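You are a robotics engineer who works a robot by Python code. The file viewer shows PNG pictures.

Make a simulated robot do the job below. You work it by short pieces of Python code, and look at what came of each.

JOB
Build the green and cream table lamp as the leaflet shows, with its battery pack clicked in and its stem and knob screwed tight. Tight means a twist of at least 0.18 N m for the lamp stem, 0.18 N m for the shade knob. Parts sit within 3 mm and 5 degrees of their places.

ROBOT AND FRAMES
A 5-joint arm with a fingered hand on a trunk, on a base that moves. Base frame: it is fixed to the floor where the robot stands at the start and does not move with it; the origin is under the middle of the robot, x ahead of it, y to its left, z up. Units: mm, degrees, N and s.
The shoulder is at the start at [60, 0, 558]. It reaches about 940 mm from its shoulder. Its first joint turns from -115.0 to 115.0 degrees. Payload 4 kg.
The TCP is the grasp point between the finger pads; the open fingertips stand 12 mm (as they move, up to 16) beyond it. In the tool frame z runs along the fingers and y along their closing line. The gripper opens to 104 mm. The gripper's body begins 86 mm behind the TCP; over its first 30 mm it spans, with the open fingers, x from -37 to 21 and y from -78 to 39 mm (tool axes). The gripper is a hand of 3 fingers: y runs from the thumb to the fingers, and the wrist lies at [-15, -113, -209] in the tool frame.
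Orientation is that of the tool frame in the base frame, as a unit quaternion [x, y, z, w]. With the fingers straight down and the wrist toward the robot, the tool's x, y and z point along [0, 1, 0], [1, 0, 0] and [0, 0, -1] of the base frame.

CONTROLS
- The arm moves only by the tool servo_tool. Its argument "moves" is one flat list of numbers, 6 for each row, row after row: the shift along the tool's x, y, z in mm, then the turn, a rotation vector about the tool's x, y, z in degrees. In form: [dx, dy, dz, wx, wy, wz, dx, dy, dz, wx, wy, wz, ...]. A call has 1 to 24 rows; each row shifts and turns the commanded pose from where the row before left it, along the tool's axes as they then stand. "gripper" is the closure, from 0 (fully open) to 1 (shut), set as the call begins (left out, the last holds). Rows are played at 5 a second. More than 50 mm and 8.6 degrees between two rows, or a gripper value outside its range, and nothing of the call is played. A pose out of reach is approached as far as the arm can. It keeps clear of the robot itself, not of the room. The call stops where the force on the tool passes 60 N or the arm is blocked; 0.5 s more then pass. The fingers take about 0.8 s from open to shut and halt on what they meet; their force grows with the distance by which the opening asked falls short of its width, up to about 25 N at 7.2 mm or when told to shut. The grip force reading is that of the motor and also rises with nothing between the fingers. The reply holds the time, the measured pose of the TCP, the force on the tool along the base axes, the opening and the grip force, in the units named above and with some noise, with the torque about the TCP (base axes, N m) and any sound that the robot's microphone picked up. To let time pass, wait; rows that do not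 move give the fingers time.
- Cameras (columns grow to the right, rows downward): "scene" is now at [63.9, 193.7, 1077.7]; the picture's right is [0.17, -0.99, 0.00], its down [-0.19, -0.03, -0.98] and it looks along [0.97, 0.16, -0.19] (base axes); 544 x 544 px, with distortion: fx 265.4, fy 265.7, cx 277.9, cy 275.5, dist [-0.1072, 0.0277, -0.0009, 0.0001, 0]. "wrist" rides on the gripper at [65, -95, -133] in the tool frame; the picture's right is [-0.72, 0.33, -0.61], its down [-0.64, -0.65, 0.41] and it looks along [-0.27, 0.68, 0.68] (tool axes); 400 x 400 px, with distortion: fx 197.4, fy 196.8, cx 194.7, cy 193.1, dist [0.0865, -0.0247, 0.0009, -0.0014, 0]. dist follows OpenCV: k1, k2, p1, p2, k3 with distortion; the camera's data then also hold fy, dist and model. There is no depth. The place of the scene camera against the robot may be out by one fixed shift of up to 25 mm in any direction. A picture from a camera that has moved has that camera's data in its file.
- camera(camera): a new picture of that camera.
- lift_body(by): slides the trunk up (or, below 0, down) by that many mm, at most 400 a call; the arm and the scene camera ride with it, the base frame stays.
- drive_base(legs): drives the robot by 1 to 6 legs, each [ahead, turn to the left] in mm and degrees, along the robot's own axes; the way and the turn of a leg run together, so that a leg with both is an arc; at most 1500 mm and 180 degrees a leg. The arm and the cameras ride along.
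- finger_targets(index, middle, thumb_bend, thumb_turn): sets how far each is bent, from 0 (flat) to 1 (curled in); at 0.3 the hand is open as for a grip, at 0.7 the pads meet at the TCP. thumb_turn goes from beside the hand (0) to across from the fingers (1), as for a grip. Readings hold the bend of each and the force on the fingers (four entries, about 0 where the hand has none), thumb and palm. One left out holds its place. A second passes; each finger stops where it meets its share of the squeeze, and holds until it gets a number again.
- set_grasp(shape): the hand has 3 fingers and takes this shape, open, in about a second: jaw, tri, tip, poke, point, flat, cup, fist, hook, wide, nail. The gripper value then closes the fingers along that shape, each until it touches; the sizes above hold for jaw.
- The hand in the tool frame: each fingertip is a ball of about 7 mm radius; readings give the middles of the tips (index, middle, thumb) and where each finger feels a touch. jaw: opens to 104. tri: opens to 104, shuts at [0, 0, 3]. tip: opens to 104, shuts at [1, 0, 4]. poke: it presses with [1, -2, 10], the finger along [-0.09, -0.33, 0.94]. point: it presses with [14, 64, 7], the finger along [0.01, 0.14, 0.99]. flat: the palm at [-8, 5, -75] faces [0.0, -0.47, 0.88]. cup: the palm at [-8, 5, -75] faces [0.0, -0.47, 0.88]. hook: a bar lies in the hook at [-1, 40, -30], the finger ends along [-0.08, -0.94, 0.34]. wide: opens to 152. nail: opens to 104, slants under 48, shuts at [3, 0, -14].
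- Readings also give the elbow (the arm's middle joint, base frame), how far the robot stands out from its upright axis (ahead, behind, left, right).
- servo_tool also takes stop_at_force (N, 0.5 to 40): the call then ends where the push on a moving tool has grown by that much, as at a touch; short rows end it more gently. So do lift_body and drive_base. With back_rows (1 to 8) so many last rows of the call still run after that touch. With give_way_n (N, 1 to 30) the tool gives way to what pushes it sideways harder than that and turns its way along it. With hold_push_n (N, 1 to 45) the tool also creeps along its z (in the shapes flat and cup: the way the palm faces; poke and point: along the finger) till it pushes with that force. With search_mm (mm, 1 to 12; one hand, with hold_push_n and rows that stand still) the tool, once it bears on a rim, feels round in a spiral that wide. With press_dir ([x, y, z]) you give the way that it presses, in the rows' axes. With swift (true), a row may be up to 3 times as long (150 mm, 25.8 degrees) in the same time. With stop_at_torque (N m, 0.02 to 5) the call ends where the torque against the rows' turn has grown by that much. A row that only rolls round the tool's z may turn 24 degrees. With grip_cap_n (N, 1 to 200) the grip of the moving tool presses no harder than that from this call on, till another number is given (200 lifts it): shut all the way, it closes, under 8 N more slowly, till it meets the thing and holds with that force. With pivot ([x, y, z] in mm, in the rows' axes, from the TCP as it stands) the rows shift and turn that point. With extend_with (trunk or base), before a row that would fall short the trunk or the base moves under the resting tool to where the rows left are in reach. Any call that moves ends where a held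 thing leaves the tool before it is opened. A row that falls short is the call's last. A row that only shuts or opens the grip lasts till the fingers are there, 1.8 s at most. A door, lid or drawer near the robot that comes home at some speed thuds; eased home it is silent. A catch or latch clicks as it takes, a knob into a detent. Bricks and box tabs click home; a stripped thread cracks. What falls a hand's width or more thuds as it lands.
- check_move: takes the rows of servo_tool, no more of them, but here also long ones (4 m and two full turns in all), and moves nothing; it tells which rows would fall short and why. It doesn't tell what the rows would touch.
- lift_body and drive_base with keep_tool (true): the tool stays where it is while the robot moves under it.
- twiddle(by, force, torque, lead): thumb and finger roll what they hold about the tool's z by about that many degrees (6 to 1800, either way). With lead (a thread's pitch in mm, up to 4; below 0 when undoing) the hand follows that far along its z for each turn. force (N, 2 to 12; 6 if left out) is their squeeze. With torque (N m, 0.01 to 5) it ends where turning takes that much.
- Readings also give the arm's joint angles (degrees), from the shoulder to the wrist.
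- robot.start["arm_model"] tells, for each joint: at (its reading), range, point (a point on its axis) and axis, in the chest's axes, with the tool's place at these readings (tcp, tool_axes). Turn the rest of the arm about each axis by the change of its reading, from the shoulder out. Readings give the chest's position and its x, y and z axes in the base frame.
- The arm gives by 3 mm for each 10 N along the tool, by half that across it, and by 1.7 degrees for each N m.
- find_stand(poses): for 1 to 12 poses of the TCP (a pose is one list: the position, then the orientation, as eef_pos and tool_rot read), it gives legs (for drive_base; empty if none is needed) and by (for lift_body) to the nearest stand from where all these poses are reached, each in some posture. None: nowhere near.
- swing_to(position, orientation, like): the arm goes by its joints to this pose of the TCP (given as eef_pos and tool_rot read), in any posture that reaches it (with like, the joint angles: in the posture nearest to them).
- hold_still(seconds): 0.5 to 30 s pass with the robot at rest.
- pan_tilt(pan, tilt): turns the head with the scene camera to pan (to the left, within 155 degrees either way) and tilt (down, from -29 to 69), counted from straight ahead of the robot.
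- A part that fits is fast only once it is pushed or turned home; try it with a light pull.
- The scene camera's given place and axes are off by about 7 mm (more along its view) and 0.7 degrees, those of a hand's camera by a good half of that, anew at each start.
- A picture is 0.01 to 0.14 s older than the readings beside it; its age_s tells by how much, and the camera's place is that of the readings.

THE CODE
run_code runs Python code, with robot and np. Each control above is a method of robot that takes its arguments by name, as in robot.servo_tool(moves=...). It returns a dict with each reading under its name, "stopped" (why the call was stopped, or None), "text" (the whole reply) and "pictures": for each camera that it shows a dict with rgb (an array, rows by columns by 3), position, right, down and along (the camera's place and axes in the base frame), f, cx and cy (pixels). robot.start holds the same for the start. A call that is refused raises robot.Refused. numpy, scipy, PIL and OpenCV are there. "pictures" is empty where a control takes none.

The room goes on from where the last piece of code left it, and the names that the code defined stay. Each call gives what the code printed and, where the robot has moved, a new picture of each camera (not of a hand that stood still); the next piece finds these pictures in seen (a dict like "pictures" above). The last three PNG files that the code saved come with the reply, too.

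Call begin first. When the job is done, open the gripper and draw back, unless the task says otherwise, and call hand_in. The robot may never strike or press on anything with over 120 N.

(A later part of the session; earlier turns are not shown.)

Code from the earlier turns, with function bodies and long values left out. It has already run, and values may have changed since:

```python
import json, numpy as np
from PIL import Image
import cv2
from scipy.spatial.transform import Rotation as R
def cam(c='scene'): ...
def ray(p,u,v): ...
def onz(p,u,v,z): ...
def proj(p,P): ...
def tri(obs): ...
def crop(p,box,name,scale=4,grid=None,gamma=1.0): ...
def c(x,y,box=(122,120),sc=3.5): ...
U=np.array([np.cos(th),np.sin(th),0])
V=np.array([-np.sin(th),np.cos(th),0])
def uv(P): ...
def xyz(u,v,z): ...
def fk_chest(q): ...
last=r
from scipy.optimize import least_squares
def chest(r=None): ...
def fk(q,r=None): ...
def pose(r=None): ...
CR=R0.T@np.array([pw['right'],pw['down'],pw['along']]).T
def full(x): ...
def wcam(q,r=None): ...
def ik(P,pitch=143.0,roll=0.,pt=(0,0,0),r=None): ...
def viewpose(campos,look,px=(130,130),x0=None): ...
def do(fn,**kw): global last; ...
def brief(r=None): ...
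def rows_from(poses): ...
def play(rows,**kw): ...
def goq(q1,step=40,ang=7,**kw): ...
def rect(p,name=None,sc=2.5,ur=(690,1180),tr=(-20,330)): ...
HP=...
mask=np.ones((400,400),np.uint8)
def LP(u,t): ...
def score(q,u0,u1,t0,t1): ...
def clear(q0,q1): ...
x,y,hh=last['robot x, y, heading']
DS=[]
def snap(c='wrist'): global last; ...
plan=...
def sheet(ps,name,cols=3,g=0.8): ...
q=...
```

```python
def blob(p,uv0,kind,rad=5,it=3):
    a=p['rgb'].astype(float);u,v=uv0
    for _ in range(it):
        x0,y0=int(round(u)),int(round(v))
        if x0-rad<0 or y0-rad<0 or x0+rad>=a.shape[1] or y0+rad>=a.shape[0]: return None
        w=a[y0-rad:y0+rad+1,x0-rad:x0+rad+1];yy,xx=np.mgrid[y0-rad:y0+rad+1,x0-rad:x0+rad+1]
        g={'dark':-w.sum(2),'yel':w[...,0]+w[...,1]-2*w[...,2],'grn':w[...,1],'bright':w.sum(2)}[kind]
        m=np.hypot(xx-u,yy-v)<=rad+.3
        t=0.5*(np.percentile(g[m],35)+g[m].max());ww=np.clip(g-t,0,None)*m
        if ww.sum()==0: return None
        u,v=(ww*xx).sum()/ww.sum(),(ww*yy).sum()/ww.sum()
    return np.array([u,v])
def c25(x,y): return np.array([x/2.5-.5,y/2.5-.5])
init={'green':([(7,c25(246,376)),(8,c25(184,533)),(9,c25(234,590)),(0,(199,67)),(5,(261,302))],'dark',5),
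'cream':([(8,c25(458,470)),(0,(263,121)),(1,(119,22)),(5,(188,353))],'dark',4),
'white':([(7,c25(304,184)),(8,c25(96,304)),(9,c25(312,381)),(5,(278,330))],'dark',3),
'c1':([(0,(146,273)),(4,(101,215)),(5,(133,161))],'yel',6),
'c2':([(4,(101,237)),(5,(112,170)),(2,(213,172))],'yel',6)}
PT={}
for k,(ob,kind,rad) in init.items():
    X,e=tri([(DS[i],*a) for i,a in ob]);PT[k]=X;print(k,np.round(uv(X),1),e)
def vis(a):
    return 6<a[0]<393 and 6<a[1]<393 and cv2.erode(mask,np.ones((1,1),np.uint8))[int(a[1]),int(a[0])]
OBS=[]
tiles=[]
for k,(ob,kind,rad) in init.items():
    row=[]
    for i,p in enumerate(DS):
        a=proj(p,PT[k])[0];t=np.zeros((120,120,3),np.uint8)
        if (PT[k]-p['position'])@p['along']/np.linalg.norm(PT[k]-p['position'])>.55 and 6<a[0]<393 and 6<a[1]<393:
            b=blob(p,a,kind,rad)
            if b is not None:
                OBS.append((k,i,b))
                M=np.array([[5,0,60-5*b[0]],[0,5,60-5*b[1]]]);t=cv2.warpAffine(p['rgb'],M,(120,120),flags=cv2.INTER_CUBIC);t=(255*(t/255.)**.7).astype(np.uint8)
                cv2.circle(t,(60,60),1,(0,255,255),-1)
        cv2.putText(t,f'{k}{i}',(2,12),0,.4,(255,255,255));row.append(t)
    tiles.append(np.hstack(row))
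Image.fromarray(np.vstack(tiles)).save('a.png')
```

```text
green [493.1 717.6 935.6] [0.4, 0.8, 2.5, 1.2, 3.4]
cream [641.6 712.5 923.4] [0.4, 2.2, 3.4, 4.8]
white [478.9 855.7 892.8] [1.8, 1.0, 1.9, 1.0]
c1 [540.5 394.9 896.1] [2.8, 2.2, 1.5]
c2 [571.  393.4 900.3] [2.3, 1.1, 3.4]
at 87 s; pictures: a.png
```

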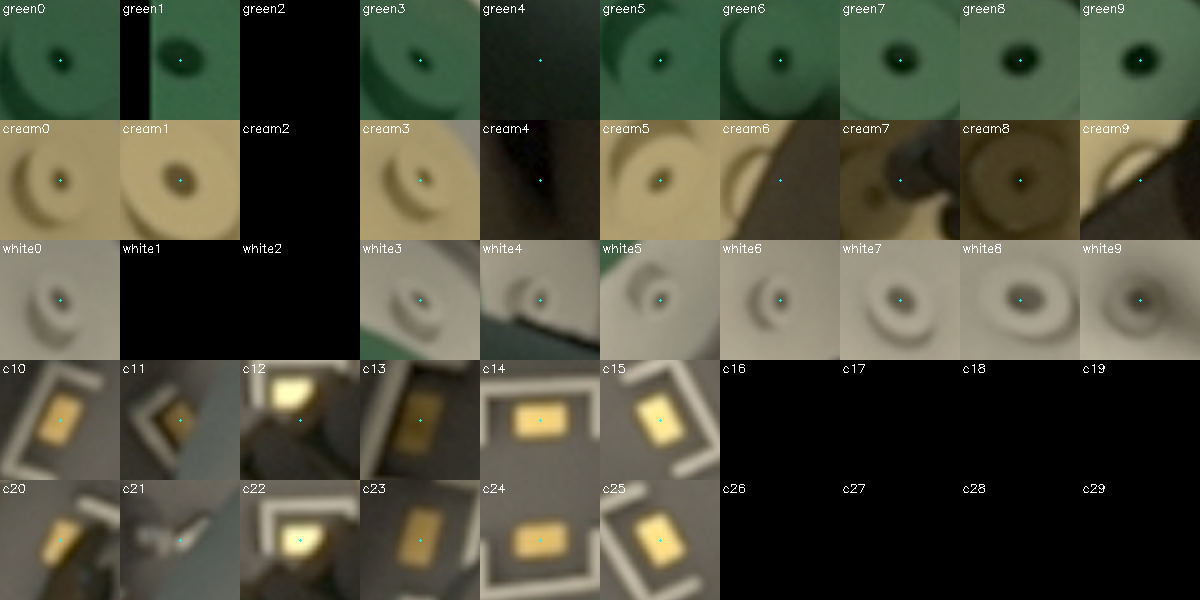

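```python
good={'green':[0,3,5,6,7,8,9],'cream':[0,1,3,5,8],'white':[0,3,4,5,6,7,8,9],'c1':[0,3,4,5],'c2':[3,4,5]}
OB=[o for o in OBS if o[1] in good[o[0]]]
print([o for o in OB if o[0]=='c1'])
# LEDs
led8=[(272,248),(296,240),(323,245),(346,260),(358,284),(359,307),(346,326),(323,336),(297,333),(273,317),(258,294),(258,268)]
Xr,e=tri([(DS[8],*c25(311,285)),(DS[7],*c25(463,280)),(DS[5],236,365),(DS[0],250,56)]);print('red',uv(Xr),e)
for j,a in enumerate(led8):
    b=blob(DS[8],c25(*a),'grn',3);X=onz(DS[8],*b,884);PT[f'led{j}']=X
# per view offset from ring centroid
for i in (0,5,7,8,9,3):
    pr=proj(DS[i],[PT[f'led{j}'] for j in range(12)])
    g=DS[i]['rgb'].astype(np.float32);g=cv2.GaussianBlur(g[...,1]-g[...,2],(0,0),.7)
    bs=max(((cv2.remap(g,(pr[:,0:1]+dx).astype(np.float32),(pr[:,1:2]+dy).astype(np.float32),cv2.INTER_LINEAR).sum(),dx,dy) for dx in np.arange(-6,6,.5) for dy in np.arange(-6,6,.5)))
    print(i,bs)
    for j in range(12):
        b=blob(DS[i],pr[j]+bs[1:],'grn',2 if i in(0,3,5,9) else 3)
        if b is not None and np.linalg.norm(b-pr[j]-bs[1:])<1.5: OB.append((f'led{j}',i,b))
def fixcam(p,dc,dp=np.zeros(6)):
    q=dict(p);M=np.array([p['right'],p['down'],p['along']]).T
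    Rt=M@CR.T
    M2=R.from_rotvec(np.radians(dp[3:])).as_matrix()@M@R.from_rotvec(np.radians(dc[3:6])).as_matrix()
    q['position']=np.array(p['position'])+Rt@dc[:3]+dp[:3];q['right'],q['down'],q['along']=M2.T
    return q
def BA(OB,DS,PT,sig=(.4,.06)):
    names=sorted({o[0] for o in OB});n=len(DS)
    def f(x):
        dc=x[:6];dp=x[6:6+6*n].reshape(n,6);X=x[6+6*n:].reshape(-1,3)
        res=[dc[:3]/5,dc[3:]/.6,(dp[:,:3]/sig[0]).ravel(),(dp[:,3:]/sig[1]).ravel()]
        for i in range(n):
            oo=[o for o in OB if o[1]==i]
            if oo:
                pr=proj(fixcam(DS[i],dc,dp[i]),[X[names.index(o[0])] for o in oo])
                res.append(((pr-np.array([o[2] for o in oo]))/.35).ravel())
        return np.concatenate(res)
    o=least_squares(f,np.r_[np.zeros(6+6*n),np.ravel([PT[k] for k in names])],loss='soft_l1')
    cov=np.linalg.inv(o.jac.T@o.jac);sd=np.sqrt(np.diag(cov))
    print('dc',np.round(o.x[:6],2),np.round(sd[:6],2),'rms px',np.sqrt(np.mean((o.fun[6+6*n:]*.35)**2)))
    print(np.round(o.x[6:6+6*n].reshape(n,6),2))
    X=o.x[6+6*n:].reshape(-1,3)
    for k,x,s_ in zip(names,X,sd[6+6*n:].reshape(-1,3)): print(k,np.round(uv(x),1),np.round(s_,1))
    return o.x[:6],o.x[6:6+6*n].reshape(n,6),dict(zip(names,X))
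dc,dps,PX=BA(OB,DS,PT)
```

```text
[('c1', 0, array([145.422992  , 273.73640629])), ('c1', 3, array([118.27655678, 286.97985348])), ('c1', 4, array([100.99750683, 214.69654517])), ('c1', 5, array([132.54944474, 160.57059757]))]
red [592.18493901 856.89201991 885.13791359] [0.8, 1.1, 1.0, 0.9]
0 (np.float32(546.4039), np.float64(0.5), np.float64(-0.5))
5 (np.float32(592.67737), np.float64(-1.0), np.float64(1.0))
7 (np.float32(690.42224), np.float64(0.0), np.float64(0.0))
8 (np.float32(721.50275), np.float64(0.0), np.float64(0.0))
9 (np.float32(273.56543), np.float64(1.0), np.float64(1.0))
3 (np.float32(451.68835), np.float64(0.0), np.float64(0.0))
dc [ 2.49  2.43 -1.3  -0.34  0.33  0.15] [0.8  1.12 1.69 0.08 0.12 0.12] rms px 0.1847125312959188
[[ 0.25 -0.08 -0.17 -0.02 -0.02  0.02]
 [-0.04  0.01 -0.03  0.    0.01  0.  ]
 [-0.   -0.    0.   -0.   -0.   -0.  ]
 [-0.13  0.17  0.11  0.03  0.01  0.02]
 [-0.82 -0.18  0.11 -0.01  0.04  0.02]
 [ 0.3   0.07 -0.13 -0.   -0.03 -0.06]
 [-0.1   0.36  0.15  0.06  0.    0.02]
 [ 0.63 -0.41 -0.01 -0.06 -0.05 -0.06]
 [-0.02  0.06  0.    0.    0.01  0.  ]
 [-0.16 -0.04 -0.04 -0.    0.02  0.03]]
c1 [538.7 395.7 898.2] [0.7 0.7 2.9]
c2 [570.5 392.2 896.5] [0.9 0.7 3.2]
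cream [642.9 712.9 928. ] [0.8 0.7 2.1]
green [495.3 720.1 936.4] [0.6 0.6 1.9]
led0 [578.3 881.2 887.2] [1.  1.1 2.3]
led1 [594.2 885.4 886.9] [1.  1.1 2.3]
led10 [562.5 854.7 887.1] [0.9 1.  2.2]
led11 [566.7 870.1 887.1] [1.  1.1 2.2]
led2 [609.4 880.2 887.6] [1.1 1.1 2.3]
led3 [620.5 868.5 887.6] [1.1 1.  2.2]
led4 [624.5 853.4 887.1] [1.  1.  2.2]
led5 [619.7 837.9 887.1] [1.  0.9 2.2]
led6 [608.2 826.6 887.3] [0.9 0.9 2.2]
led7 [592.6 823.  887.1] [0.9 0.9 2.1]
led8 [577.2 827.5 887. ] [0.8 0.9 2.1]
led9 [566.1 839.  886.9] [0.9 0.9 2.2]
white [481.2 856.1 895.9] [0.8 1.1 2.2]
at 87 s; pictures: none, as the robot has not moved
```

```python
DC=dc.copy()
DF=[fixcam(p,DC,dp) for p,dp in zip(DS,dps)]
_snap=snap
def snap(): return fixcam(_snap('wrist'),DC)
def hbox(q):
    p,Rm,_=fk(q);H=np.array([uv(p+Rm@h) for h in HP]);return np.round(H.min(0)),np.round(H.max(0))
def top(p,cu,cv,z,half=60,sc=6,grid=10,g=.8):
    us=np.arange(cu-half,cu+half,1/sc);vs=np.arange(cv+half,cv-half,-1/sc)
    uu,vv=np.meshgrid(us,vs);P=uu[...,None]*U+vv[...,None]*V+np.array([0,0,z])
    m=proj(p,P.reshape(-1,3)).reshape(*uu.shape,2).astype(np.float32)
    im=cv2.remap(p['rgb'],m[...,0],m[...,1],cv2.INTER_CUBIC);im=(255*(im/255.)**g).astype(np.uint8)
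    if grid:
        for a in np.arange(np.ceil((cu-half)/grid)*grid,cu+half,grid):
            x=int(round((a-cu+half)*sc))
            if a%(2*grid)==0: cv2.putText(im,str(int(a)),(x-12,12),0,.4,(0,255,255))
            for b in np.arange(np.ceil((cv-half)/grid)*grid,cv+half,grid):
                y=int(round((cv+half-b)*sc));cv2.circle(im,(x,y),1,(0,255,255),-1)
                if x<grid*sc and b%(2*grid)==0: cv2.putText(im,str(int(b)),(0,y+4),0,.4,(0,255,255))
    return im
def sv(ims,name,cols=None):
    cols=cols or len(ims);ims=list(ims)
    while len(ims)%cols: ims.append(ims[0]*0)
    Image.fromarray(np.vstack([np.hstack(ims[i:i+cols]) for i in range(0,len(ims),cols)])).save(name)
sv([top(DF[i],555,410,903,60,5) for i in (4,5,3)],'a.png')
sv([top(DF[i],745,700,903,50,5) for i in (3,4,5)],'b.png')
X,e=tri([(DF[7],*c25(866,260)),(DF[8],*c25(682,8)),(DF[3],299,48)]);print('stemtop',uv(X),e)
X,e=tri([(DF[7],*c25(770,301)),(DF[8],*c25(616,109)),(DF[3],277,67),(DF[0],370,51)]);print('collar',uv(X),e)
X,e=tri([(DF[8],*c25(528,334)),(DF[3],232,123),(DF[0],291,115)]);print('knob',uv(X),e)
X,e=tri([(DF[0],94,79),(DF[3],29,79),(DF[4],239,101),(DF[6],126,80),(DF[2],71,329)]);print('notch',uv(X),e)
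X,e=tri([(DF[1],219,99),(DF[2],85,80),(DF[4],211,298),(DF[5],88,316),(DF[6],132,315)]);print('stand',uv(X),e)
```

```text
stemtop [ 744.73423024  859.23904872 1069.46262665] [0.6, 1.4, 1.0]
collar [ 741.83951948  856.84062976 1023.27972094] [0.2, 0.7, 0.4, 0.9]
knob [735.97390982 796.65102537 891.16334938] [1.5, 1.7, 0.4]
notch [366.20843408 643.85460182 882.13937587] [0.4, 2.1, 0.5, 2.7, 3.1]
stand [725.67361697 563.31152362 884.59291058] [0.7, 2.2, 1.1, 1.3, 1.9]
at 87 s; pictures: a.png, b.png
```

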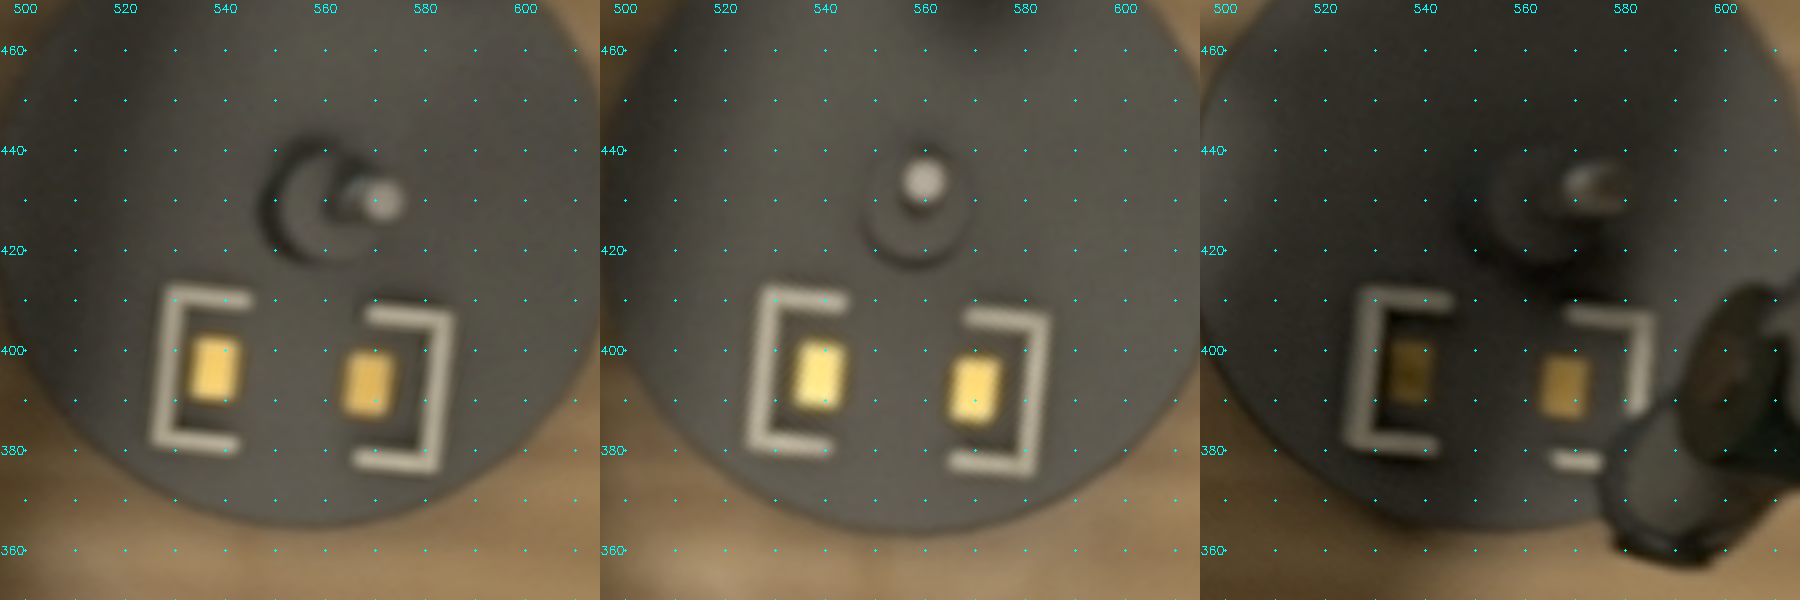

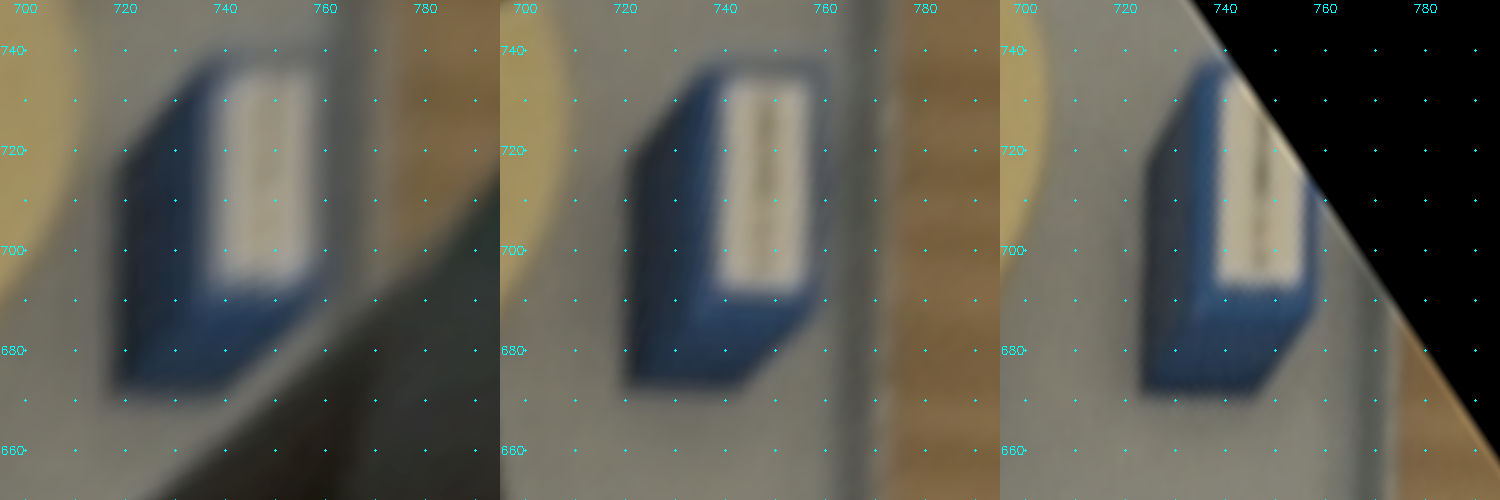

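```python
def ang(q): return q[1]+q[3]+q[5],q[6]
def path(P1,pitch=None,roll=None,step=30,astep=6,pt=(0,0,0),n=None):
    """rows from the measured pose to point pt at P1 (base xyz)"""
    p0,R0=pose();pt=np.array(pt,float);a0,r0=ang(last['joint angles'])
    a1=a0 if pitch is None else pitch;r1=r0 if roll is None else roll
    P0=p0+R0@pt
    n=n or max(1,int(np.ceil(max(np.linalg.norm(P1-P0)/step,(abs(a1-a0)+abs(r1-r0))/astep))))
    while True:
        ps=[(p0,R0)]
        for i in range(1,n+1):
            t=i/n;q,e=ik(P0+(P1-P0)*t,a0+(a1-a0)*t,r0+(r1-r0)*t,pt)
            if e>0.5 or abs(q[5])>114: raise Exception(f'unreachable {i}/{n} {np.round(q)} {e}')
            ps.append(fk(q)[:2])
        rows=rows_from(ps)
        if np.linalg.norm(rows[:,:3],axis=1).max()<48 and np.linalg.norm(rows[:,3:],axis=1).max()<8.3: return rows
        n=int(n*1.3)+1
def mv(u,v,z,pitch=None,roll=None,step=30,pt=(0,0,0),**kw):
    return play(path(xyz(u,v,z),pitch,roll,step,pt=pt),**kw)
def where(n=4):
    ps=[];Rs=[];Fs=[]
    for i in range(n):
        r=do('hold_still',seconds=.5);ps.append(r['eef_pos']);Rs.append(r['tool_rot']);Fs.append(r['wrist_force'])
    return np.array([uv(np.array(p)) for p in ps]),R.from_quat(Rs).mean().as_matrix(),np.array(Fs)
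mv(480,560,1060,143,0);brief()
w,Rm,F=where();print(np.round(w,1),np.round(Rm[:,2],4),F)
for i in range(3):
    play([0]*6);brief()
for d in (1,1,1,-1,-1,-1):
    play([d,0,0,0,0,0]);brief()
for i in range(2):
    mv(480,560,1060,143,0);brief()
r=do('set_grasp',shape='tip');print(r['text'])
```

```text
t 89.3 stop None uvz [ 483.3  559.5 1059.2] q [10.3, 4.4, 0.0, 116.8, 0.0, 21.5, -0.5] F [-0.5, -0.3, -0.8] T [0.02, 0.02, 0.01] w 103.7 g 0.0 chestz 1084.7 {}
[[ 483.1  559.2 1059.2]
 [ 483.2  559.4 1059.2]
 [ 483.2  559.4 1059.2]
 [ 483.2  559.4 1059.2]] [ 8.4e-03 -4.0e-04 -1.0e+00] [[-0.6 -0.2 -0.3]
 [ 0.4  1.1  0.5]
 [ 0.1 -0.1  0.2]
 [-0.2 -0.1  0.5]]
t 91.6 stop None uvz [ 483.2  559.4 1059.2] q [10.3, 4.5, 0.0, 116.6, 0.0, 21.7, -0.5] F [-0.6, 0.5, -0.6] T [0.04, 0.01, 0.02] w 103.7 g 0.0 chestz 1084.7 {}
t 91.9 stop None uvz [ 483.2  559.4 1059.2] q [10.3, 4.5, 0.0, 116.6, 0.0, 21.7, -0.5] F [-0.4, 0.4, 0.5] T [0.01, -0.02, 0.01] w 103.7 g 0.2 chestz 1084.7 {}
t 92.2 stop None uvz [ 483.2  559.4 1059.2] q [10.3, 4.5, 0.0, 116.6, 0.0, 21.7, -0.5] F [-0.8, -0.4, 0.1] T [-0.01, 0.03, 0.01] w 103.7 g 0.2 chestz 1084.7 {}
t 92.7 stop None uvz [ 481.3  558.8 1060.3] q [10.1, 4.4, 0.0, 116.7, 0.0, 21.6, -0.4] F [0.6, -0.2, 0.4] T [-0.01, 0.0, 0.01] w 103.7 g 0.1 chestz 1084.7 {}
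t 93.1 stop None uvz [ 479.9  560.3 1059.2] q [10.0, 4.4, 0.0, 116.7, 0.0, 21.6, -0.3] F [-0.7, -0.6, -0.4] T [-0.04, -0.03, 0.01] w 103.7 g 0.0 chestz 1084.7 {}
t 93.7 stop None uvz [ 479.   559.9 1060.2] q [9.9, 4.5, 0.0, 116.6, 0.0, 21.6, -0.2] F [0.4, -0.5, -0.8] T [-0.04, -0.05, -0.03] w 103.7 g 0.1 chestz 1084.7 {}
t 94.1 stop None uvz [ 480.4  558.2 1059.5] q [10.0, 4.5, 0.0, 116.7, 0.0, 21.6, -0.2] F [-0.1, -0.3, 0.7] T [0.02, -0.01, 0.04] w 103.7 g 0.0 chestz 1084.7 {}
t 94.7 stop None uvz [ 481.5  558.5 1059.9] q [10.0, 4.4, 0.0, 116.7, 0.0, 21.6, -0.3] F [-0.9, -0.1, 0.3] T [0.0, -0.03, 0.03] w 103.7 g 0.1 chestz 1084.7 {}
t 95.2 stop None uvz [ 481.3  558.9 1058.9] q [10.2, 4.5, 0.0, 116.6, 0.0, 21.6, -0.4] F [-0.3, -0.7, -0.5] T [0.0, -0.01, -0.03] w 103.7 g 0.0 chestz 1084.7 {}
t 95.7 stop None uvz [ 480.1  560.8 1061.1] q [10.0, 4.6, 0.0, 116.4, 0.0, 21.8, -0.2] F [0.4, 0.2, 0.6] T [0.02, -0.02, 0.0] w 103.7 g 0.0 chestz 1084.7 {}
t 96.1 stop None uvz [ 480.   560.6 1061. ] q [10.0, 4.7, 0.0, 116.1, 0.0, 22.4, -0.1] F [0.7, 0.1, -0.6] T [0.01, 0.0, 0.02] w 103.7 g 0.1 chestz 1084.7 {}
time: 97.0
eef_pos: [692.5, 255.3, 1061.0]
tool_rot: [0.339, 0.941, -0.003, 0.0]
wrist_force: [-0.4, 0.5, -0.1]
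torque: [-0.04, -0.02, -0.01]
width: 98.9
grip_force: 0.0
shape: tip
bend: [0.31, 0.9, 0.3, 0.97]
finger forces: [0.0, 0.1, 0.1, 0.0, 0.0, 0.0]
fingertips: [[0.1, 58.0, 3.3], [-9.2, -4.1, -41.8], [0.1, -59.2, 1.6]]
joint angles: [10.0, 4.7, 0.0, 116.0, 0.0, 22.5, -0.1]
elbow: [427.6, -89.5, 1418.9]
trunk travel left (down, up): [-597.0, 393.0]
robot x, y, heading: [352.1, -194.1, 60.3]
stands out: [624.0, 286.0, 326.0, 326.0]
chest position: [354.4, -193.1, 1084.7]
chest axes: [[0.4961, 0.8682, 0.0], [-0.8682, 0.4961, -0.0001], [0.0, 0.0001, 1.0]]
head pan, tilt: [-30.0, 48.0]
at 97 s; pictures: scene, wrist
```

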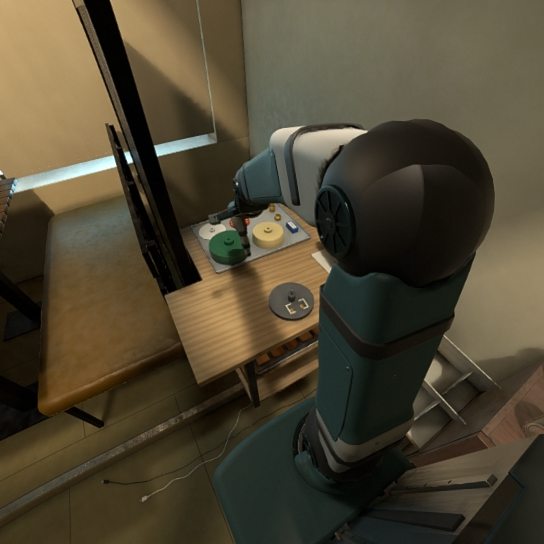

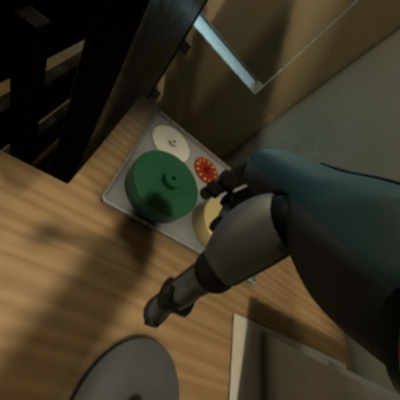

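```python
FT={};ims=[]
for sh in ('tip','nail','tri','jaw'):
    do('set_grasp',shape=sh);print(sh)
    for g in (0,.3,.5,.65,.8,.9,1):
        r=play([0]*18,gripper=g);print(' ',g,r['width'],r['bend'],r['fingertips'],r['grip_force'])
        FT[(sh,g)]=r['fingertips']
        if g in(.8,):
            p=cam('wrist');ims.append(cv2.resize((255*(p['rgb'][130:330,100:300]/255.)**.6).astype(np.uint8),(500,500),interpolation=cv2.INTER_CUBIC))
    play([0]*18,gripper=0)
sv(ims,'a.png',2)
```

```text
tip
  0 98.7 [0.31, 0.93, 0.3, 0.97] [[0.4, 58.0, 1.7], [-8.3, -3.3, -47.6], [0.6, -60.2, 2.1]] 0.1
  0.3 73.6 [0.42, 0.93, 0.42, 1.0] [[-0.6, 42.9, 3.8], [-9.4, -3.9, -46.8], [-0.7, -44.5, 3.5]] 0.1
  0.5 48.9 [0.5, 0.93, 0.51, 1.0] [[0.0, 33.2, 4.1], [-9.4, -3.9, -46.8], [-0.3, -33.4, 2.8]] 0.1
  0.65 35.0 [0.57, 0.93, 0.58, 1.0] [[-0.3, 24.1, 3.5], [-9.4, -4.2, -48.1], [-0.9, -26.8, 2.7]] 0.1
  0.8 19.4 [0.63, 0.93, 0.62, 1.0] [[-0.6, 16.5, 3.0], [-9.5, -4.1, -47.1], [0.2, -17.0, 3.1]] 0.0
  0.9 9.3 [0.65, 0.93, 0.66, 1.0] [[1.5, 11.6, 4.9], [-9.5, -4.1, -47.1], [0.0, -13.2, 2.8]] 0.1
  1 0.2 [0.7, 0.96, 0.7, 1.0] [[1.7, 0.2, 3.0], [-9.2, -3.4, -51.4], [-2.2, -7.0, 2.5]] 24.8
nail
  0 97.9 [0.3, 0.93, 0.35, 0.97] [[0.7, 59.6, 2.6], [-8.5, -4.4, -47.8], [-0.3, -58.5, 1.0]] 0.1
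  0.3 71.7 [0.42, 0.93, 0.41, 1.0] [[0.0, 43.4, 4.5], [-8.5, -4.4, -47.8], [0.0, -43.6, 2.9]] 0.1
  0.5 52.1 [0.57, 0.93, 0.38, 1.0] [[0.3, 33.0, -11.4], [-8.5, -4.4, -47.8], [0.6, -33.2, -11.8]] 0.0
  0.65 35.5 [0.67, 0.93, 0.46, 1.0] [[0.8, 25.3, -12.7], [-8.5, -4.4, -47.8], [0.7, -26.2, -14.8]] 0.0
  0.8 21.0 [0.72, 0.93, 0.5, 1.0] [[2.2, 16.9, -13.5], [-8.5, -4.4, -47.8], [3.0, -18.2, -15.4]] 0.2
  0.9 10.1 [0.74, 0.93, 0.5, 1.0] [[3.0, 12.3, -14.0], [-8.5, -4.4, -47.8], [2.0, -13.1, -15.3]] 0.1
  1 0.0 [0.77, 0.96, 0.51, 1.0] [[5.0, 2.6, -14.6], [-8.9, -3.1, -51.5], [2.4, -5.3, -14.9]] 25.3
tri
  0 94.5 [0.31, 0.3, 0.35, 0.97] [[7.8, 58.8, 3.0], [-8.6, 58.9, 3.9], [0.9, -58.6, 0.9]] 0.1
  0.3 71.1 [0.42, 0.42, 0.43, 0.99] [[9.3, 42.9, 4.1], [-9.3, 42.2, 4.1], [0.2, -44.1, 2.7]] 0.1
  0.5 51.6 [0.5, 0.5, 0.5, 1.0] [[8.9, 32.8, 4.4], [-9.0, 33.0, 3.7], [-0.3, -33.6, 3.1]] 0.0
  0.65 35.2 [0.56, 0.56, 0.57, 1.0] [[8.6, 25.2, 4.1], [-9.1, 25.3, 4.7], [-0.2, -26.7, 3.0]] 0.0
  0.8 19.7 [0.62, 0.62, 0.63, 1.0] [[8.8, 16.3, 4.3], [-9.0, 17.7, 3.9], [0.4, -18.9, 2.9]] 0.0
  0.9 11.0 [0.66, 0.68, 0.67, 1.0] [[7.6, 11.5, 4.1], [-9.2, 11.6, 2.4], [-0.5, -8.6, 2.1]] 0.0
  1 0.0 [0.71, 0.75, 0.74, 1.0] [[5.7, 2.0, 3.3], [-11.4, -5.0, -2.4], [-1.6, 7.2, -1.3]] 24.7
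jaw
  0 98.0 [0.3, 0.3, 0.34, 0.97] [[7.4, 58.4, 3.4], [-11.1, 59.3, 3.7], [0.3, -60.2, 0.5]] 0.0
  0.3 73.4 [0.42, 0.42, 0.42, 0.99] [[6.5, 42.3, 4.2], [-10.6, 42.8, 4.1], [0.0, -45.1, 2.5]] 0.1
  0.5 51.6 [0.5, 0.5, 0.5, 1.0] [[5.9, 32.8, 3.7], [-10.6, 33.0, 4.3], [-0.7, -33.9, 3.0]] 0.0
  0.65 37.8 [0.57, 0.56, 0.55, 1.0] [[6.3, 24.8, 3.6], [-9.9, 25.4, 3.4], [-0.4, -26.4, 3.3]] 0.1
  0.8 19.8 [0.62, 0.62, 0.63, 1.0] [[5.7, 17.5, 4.0], [-11.2, 17.7, 4.0], [-0.7, -18.6, 3.0]] 0.0
  0.9 10.5 [0.67, 0.66, 0.66, 1.0] [[5.9, 12.2, 3.7], [-10.7, 12.9, 3.9], [-0.4, -12.1, 2.3]] 0.0
  1 0.1 [0.71, 0.72, 0.73, 1.0] [[5.7, 3.2, 3.9], [-10.3, 0.5, 1.7], [-1.3, -2.5, 0.7]] 25.0
at 158 s; pictures: scene, wrist, a.png
```

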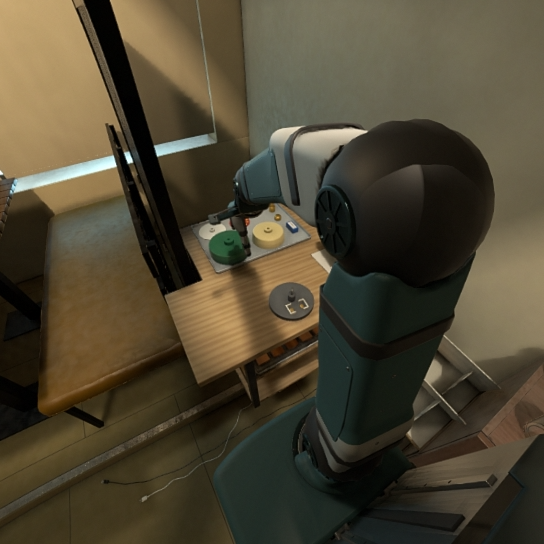

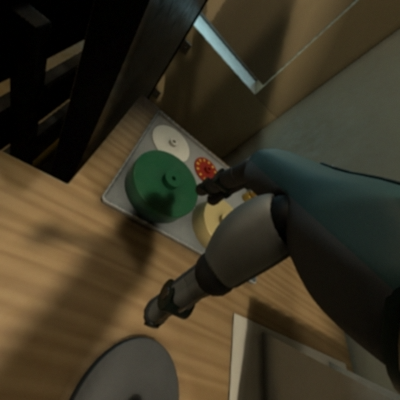

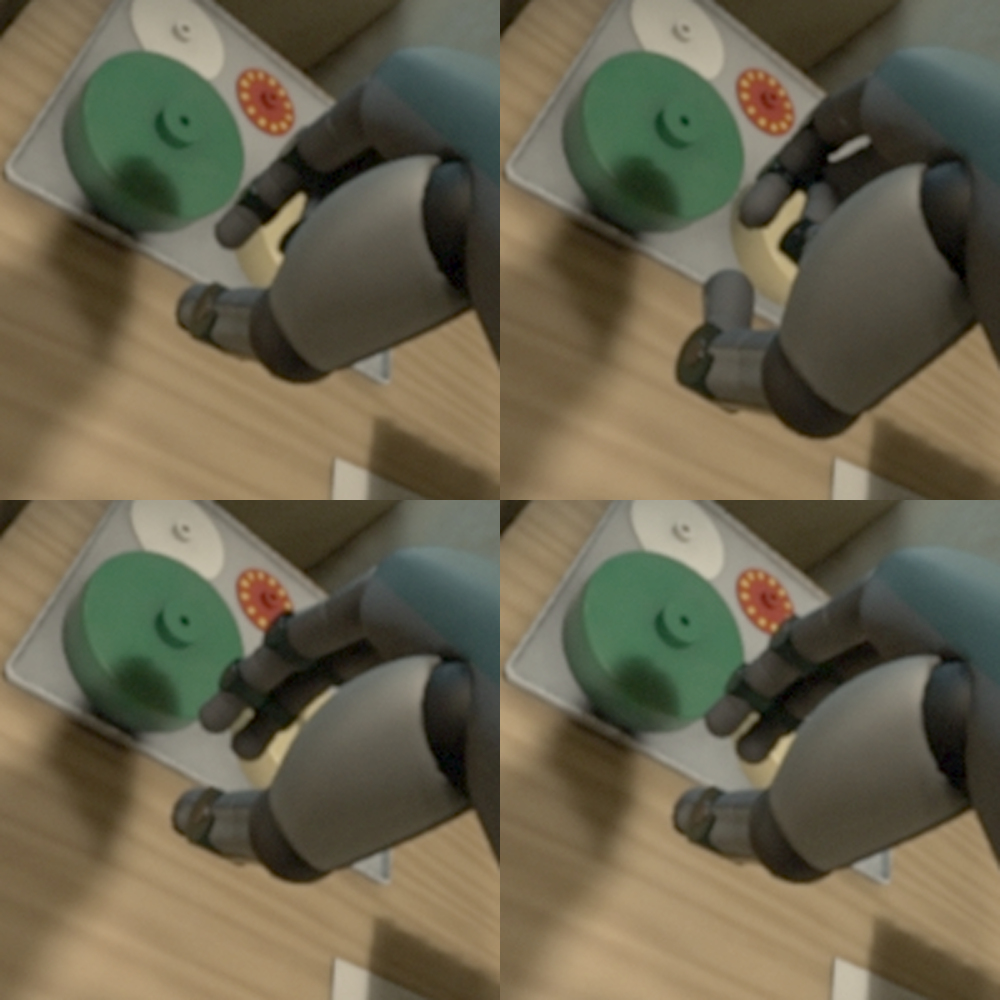

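```python
do('set_grasp',shape='tri');play([0]*12,gripper=.6)
mv(420,480,915,143,0);brief()
def down(d,F=3,step=2,**kw):
    p,Rm=pose();n=int(np.ceil(abs(d)/step));v=Rm.T@np.array([0,0,-d/n])
    return play([np.r_[v,0,0,0]]*n,stop_at_force=F,**kw)
r=down(32,3,1.5);print(r['text'])
def tipsw(r=None):
    r=r or last;p,Rm=pose(r);return np.array([uv(p+Rm@np.array(t)) for t in r['fingertips']])
r=do('hold_still',seconds=1);brief();print(np.round(tipsw(),1),r['finger forces'])
mv(420,480,1000,143,0);brief()
```

```text
t 164.1 stop None uvz [420.1 478.8 914.1] q [3.8, 9.4, 0.0, 140.8, 0.0, -7.4, 0.0] F [0.7, -0.3, 0.1] T [0.01, 0.01, -0.01] w 42.3 g 0.1 chestz 1084.7 {}
STOPPED stopped in row 18: the force on the tool changed by as much as was asked; the commanded pose now lies on the row's line, as far along as the tool got
time: 168.1
eef_pos: [598.9, 213.6, 891.5]
tool_rot: [0.289, 0.957, 0.0, 0.0]
wrist_force: [0.2, 0.7, 1.4]
torque: [-0.01, -0.03, -0.02]
width: 42.6
grip_force: 0.0
shape: tri
bend: [0.54, 0.54, 0.53, 1.0]
finger forces: [0.9, 0.0, 0.0, 0.0, 0.3, 0.0]
fingertips: [[8.6, 27.8, 4.1], [-7.9, 27.5, 3.3], [0.4, -29.1, 2.7]]
touch: [[12.8, 28.8, 12.3], -, [4.3, -31.9, 11.9]]
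joint angles: [3.6, 13.5, 0.0, 141.2, 0.0, -11.7, 0.2]
elbow: [446.5, -45.2, 1407.0]
joints allow a turn about the tool's z of: [0.0, 0.0]
trunk travel left (down, up): [-597.0, 393.0]
robot x, y, heading: [352.1, -194.1, 60.3]
stands out: [538.0, 286.0, 326.0, 326.0]
chest position: [354.4, -193.2, 1084.6]
chest axes: [[0.4961, 0.8682, 0.0], [-0.8682, 0.4961, -0.0001], [-0.0001, 0.0, 1.0]]
head pan, tilt: [-30.0, 48.0]
stopped in row 18: the force on the tool changed by as much as was asked; the commanded pose now lies on the row's line, as far along as the tool got
t 169.1 stop None uvz [418.6 478.6 891.5] q [3.6, 13.5, 0.0, 141.2, 0.0, -11.8, 0.2] F [0.9, 0.1, -0.5] T [0.05, 0.05, 0.02] w 42.6 g 0.1 chestz 1084.7 {}
[[412.1 507.  887.5]
 [428.6 505.5 888.2]
 [416.  449.7 888.7]] [0.5, 0.1, 0.0, 0.1, 0.2, 0.0]
t 171.1 stop None uvz [422.  482.7 999.7] q [4.1, -2.8, 0.0, 136.1, 0.0, 9.7, -0.2] F [0.9, 0.5, -0.3] T [0.0, -0.01, 0.0] w 42.6 g 0.1 chestz 1084.7 {}
at 171 s; pictures: scene, wrist
```

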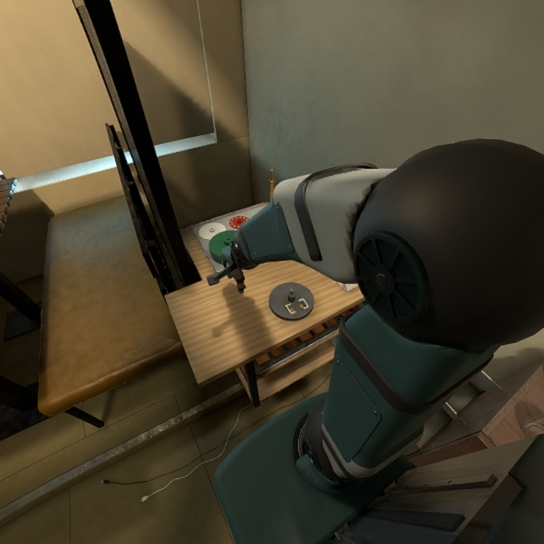

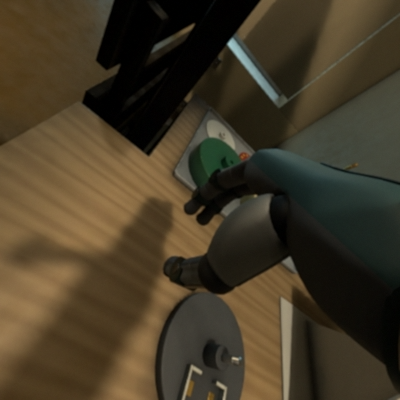

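```python
S1=snap()
def plane(p,z,ur,vr,sc=1):
    uu,vv=np.meshgrid(np.arange(*ur,1/sc),np.arange(*vr,1/sc));P=uu[...,None]*U+vv[...,None]*V+np.array([0,0,z])
    m=proj(p,P.reshape(-1,3)).reshape(*uu.shape,2).astype(np.float32)
    g=np.log(p['rgb'].astype(np.float32)[...,:2].sum(2)+5)
    im=cv2.remap(g,m[...,0],m[...,1],cv2.INTER_CUBIC);mk=cv2.remap(mask,m[...,0],m[...,1],cv2.INTER_NEAREST)
    im=cv2.GaussianBlur(im,(0,0),1.2)-cv2.GaussianBlur(im,(0,0),4)
    return im,cv2.erode(mk,np.ones((15,15),np.uint8))>0
views=[DF[i] for i in (0,1,3,4,5,6,7,8)]
for z in np.arange(874,890,1.5):
    ims=[plane(p,z,(400,490),(440,600)) for p in views];cs=[]
    for i in range(len(ims)):
        for j in range(i):
            m=ims[i][1]&ims[j][1]
            if m.sum()>3000:
                a,b=np.clip(ims[i][0][m],-.03,.03),np.clip(ims[j][0][m],-.03,.03);cs.append(np.corrcoef(a,b)[0,1])
    print(z,len(cs),round(np.mean(cs),3))
def overlay(p,curves,box,name=None,sc=5,g=.65):
    a=(255*(p['rgb']/255.)**g).astype(np.uint8)
    x0,y0,x1,y1=box
    M=np.array([[sc,0,-x0*sc],[0,sc,-y0*sc]],float);im=cv2.warpAffine(a,M,(int((x1-x0)*sc),int((y1-y0)*sc)),flags=cv2.INTER_CUBIC)
    for cv_ in curves:
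        pr=(proj(p,cv_)-[x0,y0])*sc
        for x,y in pr:
            if abs(x)<5000 and abs(y)<5000: cv2.circle(im,(int(round(x)),int(round(y))),1,(0,255,255),-1)
    if name: Image.fromarray(im).save(name)
    return im
def circ(u,v,z,r,n=36): return np.array([xyz(u+r*np.cos(t),v+r*np.sin(t),z) for t in np.linspace(0,2*np.pi,n,endpoint=False)])
def ball(p,C,r=7):
    d=C-p['position'];d/=np.linalg.norm(d);a=np.cross(d,[0,0,1]);a/=np.linalg.norm(a);b=np.cross(d,a)
    return np.array([C+r*(a*np.cos(t)+b*np.sin(t)) for t in np.linspace(0,6.283,24)])
overlay(S1,[ball(S1,S1['tcp']+S1['Rt']@np.array(t)) for t in S1['tips']],(130,170,260,310),'a.png',6);
overlay(S1,[circ(557.5,427.5,z,r) for z,r in((895,62),(916,11),(895,11),(948,4))],(140,280,270,400),'b.png',6);
```

```text
874.0 21 0.483
875.5 21 0.619
877.0 21 0.729
878.5 21 0.784
880.0 21 0.766
881.5 20 0.687
883.0 20 0.559
884.5 20 0.413
886.0 20 0.277
887.5 20 0.165
889.0 20 0.079
at 172 s; pictures: scene, wrist, a.png, b.png
```

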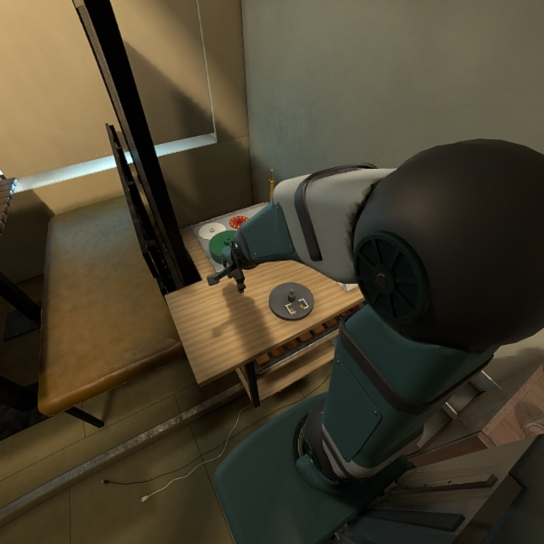

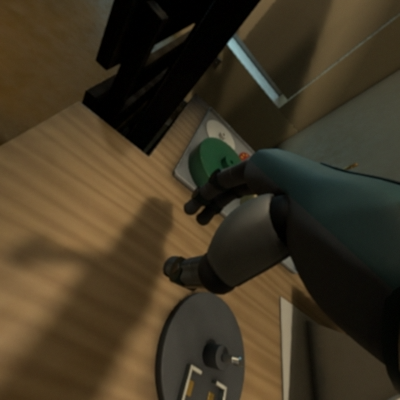

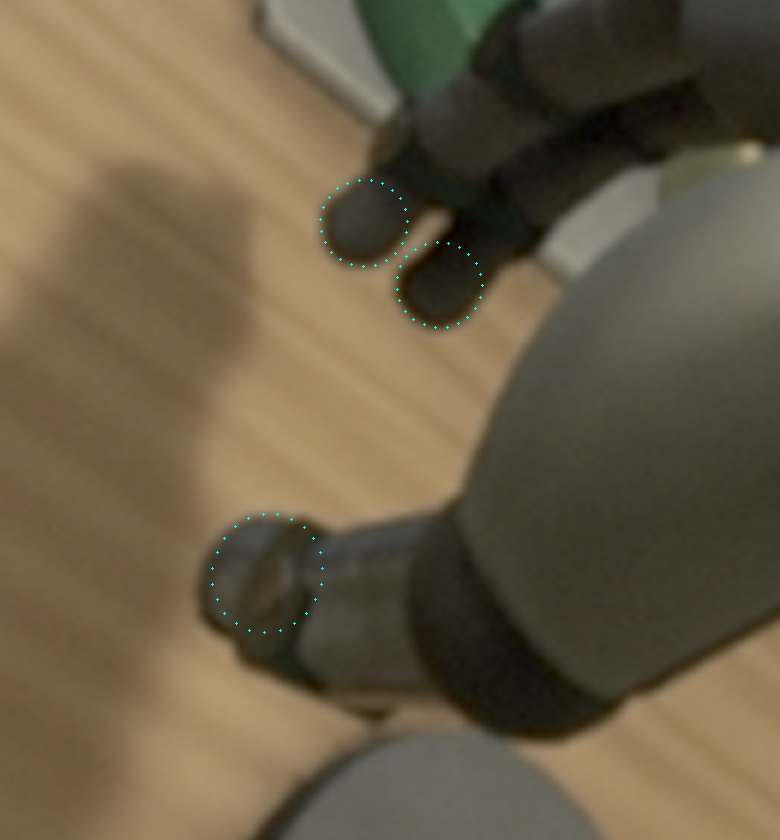

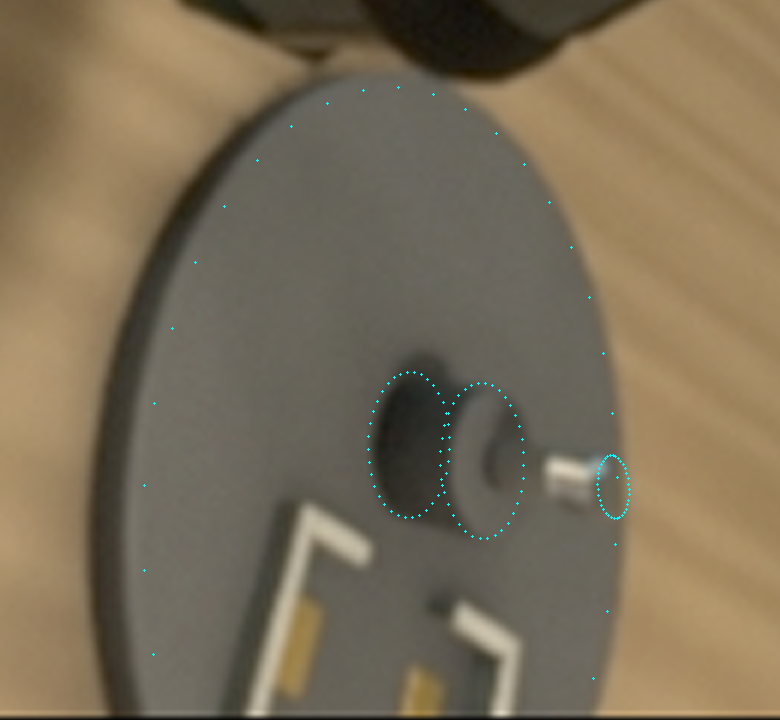

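```python
from scipy.ndimage import map_coordinates
def edges(p,C,N,rng_=3,msk=None,thr=0.04):
    """C 3D pts, N 3D outward pts; returns idx, measured px, normal"""
    a=proj(p,C);t=proj(p,np.roll(C,-1,0))-proj(p,np.roll(C,1,0));n=np.c_[t[:,1],-t[:,0]];n/=np.linalg.norm(n,axis=1)[:,None]+1e-9
    ss=np.arange(-rng_-1,rng_+1.01,.25);S=a[:,None]+ss[None,:,None]*n[:,None]
    im=np.log(p['rgb'].astype(float)+12)
    pr=np.stack([map_coordinates(im[...,k],[S[...,1],S[...,0]],order=1,mode='nearest') for k in range(3)],-1)
    pr=np.exp(pr*.7)
    g=np.linalg.norm(pr[:,8:]-pr[:,:-8],axis=2)/np.linalg.norm(pr.mean(1),axis=1)[:,None];s2=ss[4:-4]
    out=[]
    d=(C-p['position']);ok=(d@p['along']/np.linalg.norm(d,axis=1))>.5
    H,Wd=p['rgb'].shape[:2]
    for i in range(len(C)):
        if not ok[i] or not(4<a[i,0]<Wd-5 and 4<a[i,1]<H-5): continue
        if msk is not None and not msk[int(a[i,1]),int(a[i,0])]: continue
        k=g[i].argmax()
        if g[i,k]<thr or k==0 or k==len(s2)-1: continue
        w=np.clip(g[i]-.7*g[i,k],0,None)*(abs(s2-s2[k])<1.6);sk=(w*s2).sum()/w.sum()
        out.append((i,a[i]+sk*n[i],n[i]))
    return out
def fitcirc(views,x0,fix=(),rs=(3,2,1.5),n=48,msk=mask,sel=None,thr=.04,quiet=False):
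    x=np.array(x0,float);free=[i for i in range(4) if i not in fix]
    for rg in rs:
        C=circ(*x,n);E=[edges(p,C,None,rg,msk if p['rgb'].shape[0]==400 else None,thr) for p in views]
        if sel: E=[[e for e in Ei if sel(p,C[e[0]],x)] for p,Ei in zip(views,E)]
        def f(y):
            xx=x.copy();xx[free]=y;C=circ(*xx,n);res=[]
            for p,Ei in zip(views,E):
                if Ei:
                    a=proj(p,C[[e[0] for e in Ei]]);res.append(((a-np.array([e[1] for e in Ei]))*np.array([e[2] for e in Ei])).sum(1))
            return np.concatenate(res)
        o=least_squares(f,x[free],loss='cauchy',f_scale=.4);x[free]=o.x
    if not quiet: print(np.round(x,1),'n',len(o.fun),'mad',round(np.median(abs(o.fun)),2))
    return x
G={}
G['base']=fitcirc([DF[i] for i in(0,1,2,3,4,5)],(557.5,427.5,893,65))
G['green']=fitcirc([DF[i] for i in(0,5,6,7,8,9)],(495.3,720,922,68))
G['ghub']=fitcirc([DF[i] for i in(0,3,5,6,7,8,9)],(495.3,720,936,16),thr=.02)
G['cream']=fitcirc([DF[i] for i in(0,1,3,5,7,8)],(643,713,917,47))
G['chub']=fitcirc([DF[i] for i in(0,1,3,5,7,8)],(643,713,928,13),thr=.02)
G['white']=fitcirc([DF[i] for i in(5,6,7,8,9)],(481,856,885,48))
G['whub']=fitcirc([DF[i] for i in(0,3,5,6,7,8,9)],(481,856,896,9),thr=.02,rs=(1.5,1.5))
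G['red']=fitcirc([DF[i] for i in(0,3,5,7,8,9)],(593.3,854,885,38))
cs=[circ(*v,48) for v in G.values()]
overlay(DF[0],cs,(130,0,330,170),'a.png',6);overlay(DF[7],cs,(20,30,240,240),'b.png',5);overlay(DF[5],cs,(130,250,310,400),'c.png',6);
```

```text
[557.8 427.7 892.5  66.4] n 206 mad 0.24
[495.3 720.4 920.3  69. ] n 225 mad 0.25
[495.3 720.4 935.8  16.8] n 287 mad 0.21
[643.1 713.  917.   54.4] n 209 mad 0.18
[642.7 712.6 928.2  14.7] n 196 mad 0.18
[481.6 856.1 887.5  50.8] n 192 mad 0.13
[481.5 856.8 894.7   9.8] n 229 mad 0.2
[593.5 854.4 884.6  40.2] n 271 mad 0.25
at 172 s; pictures: a.png, b.png, c.png
```

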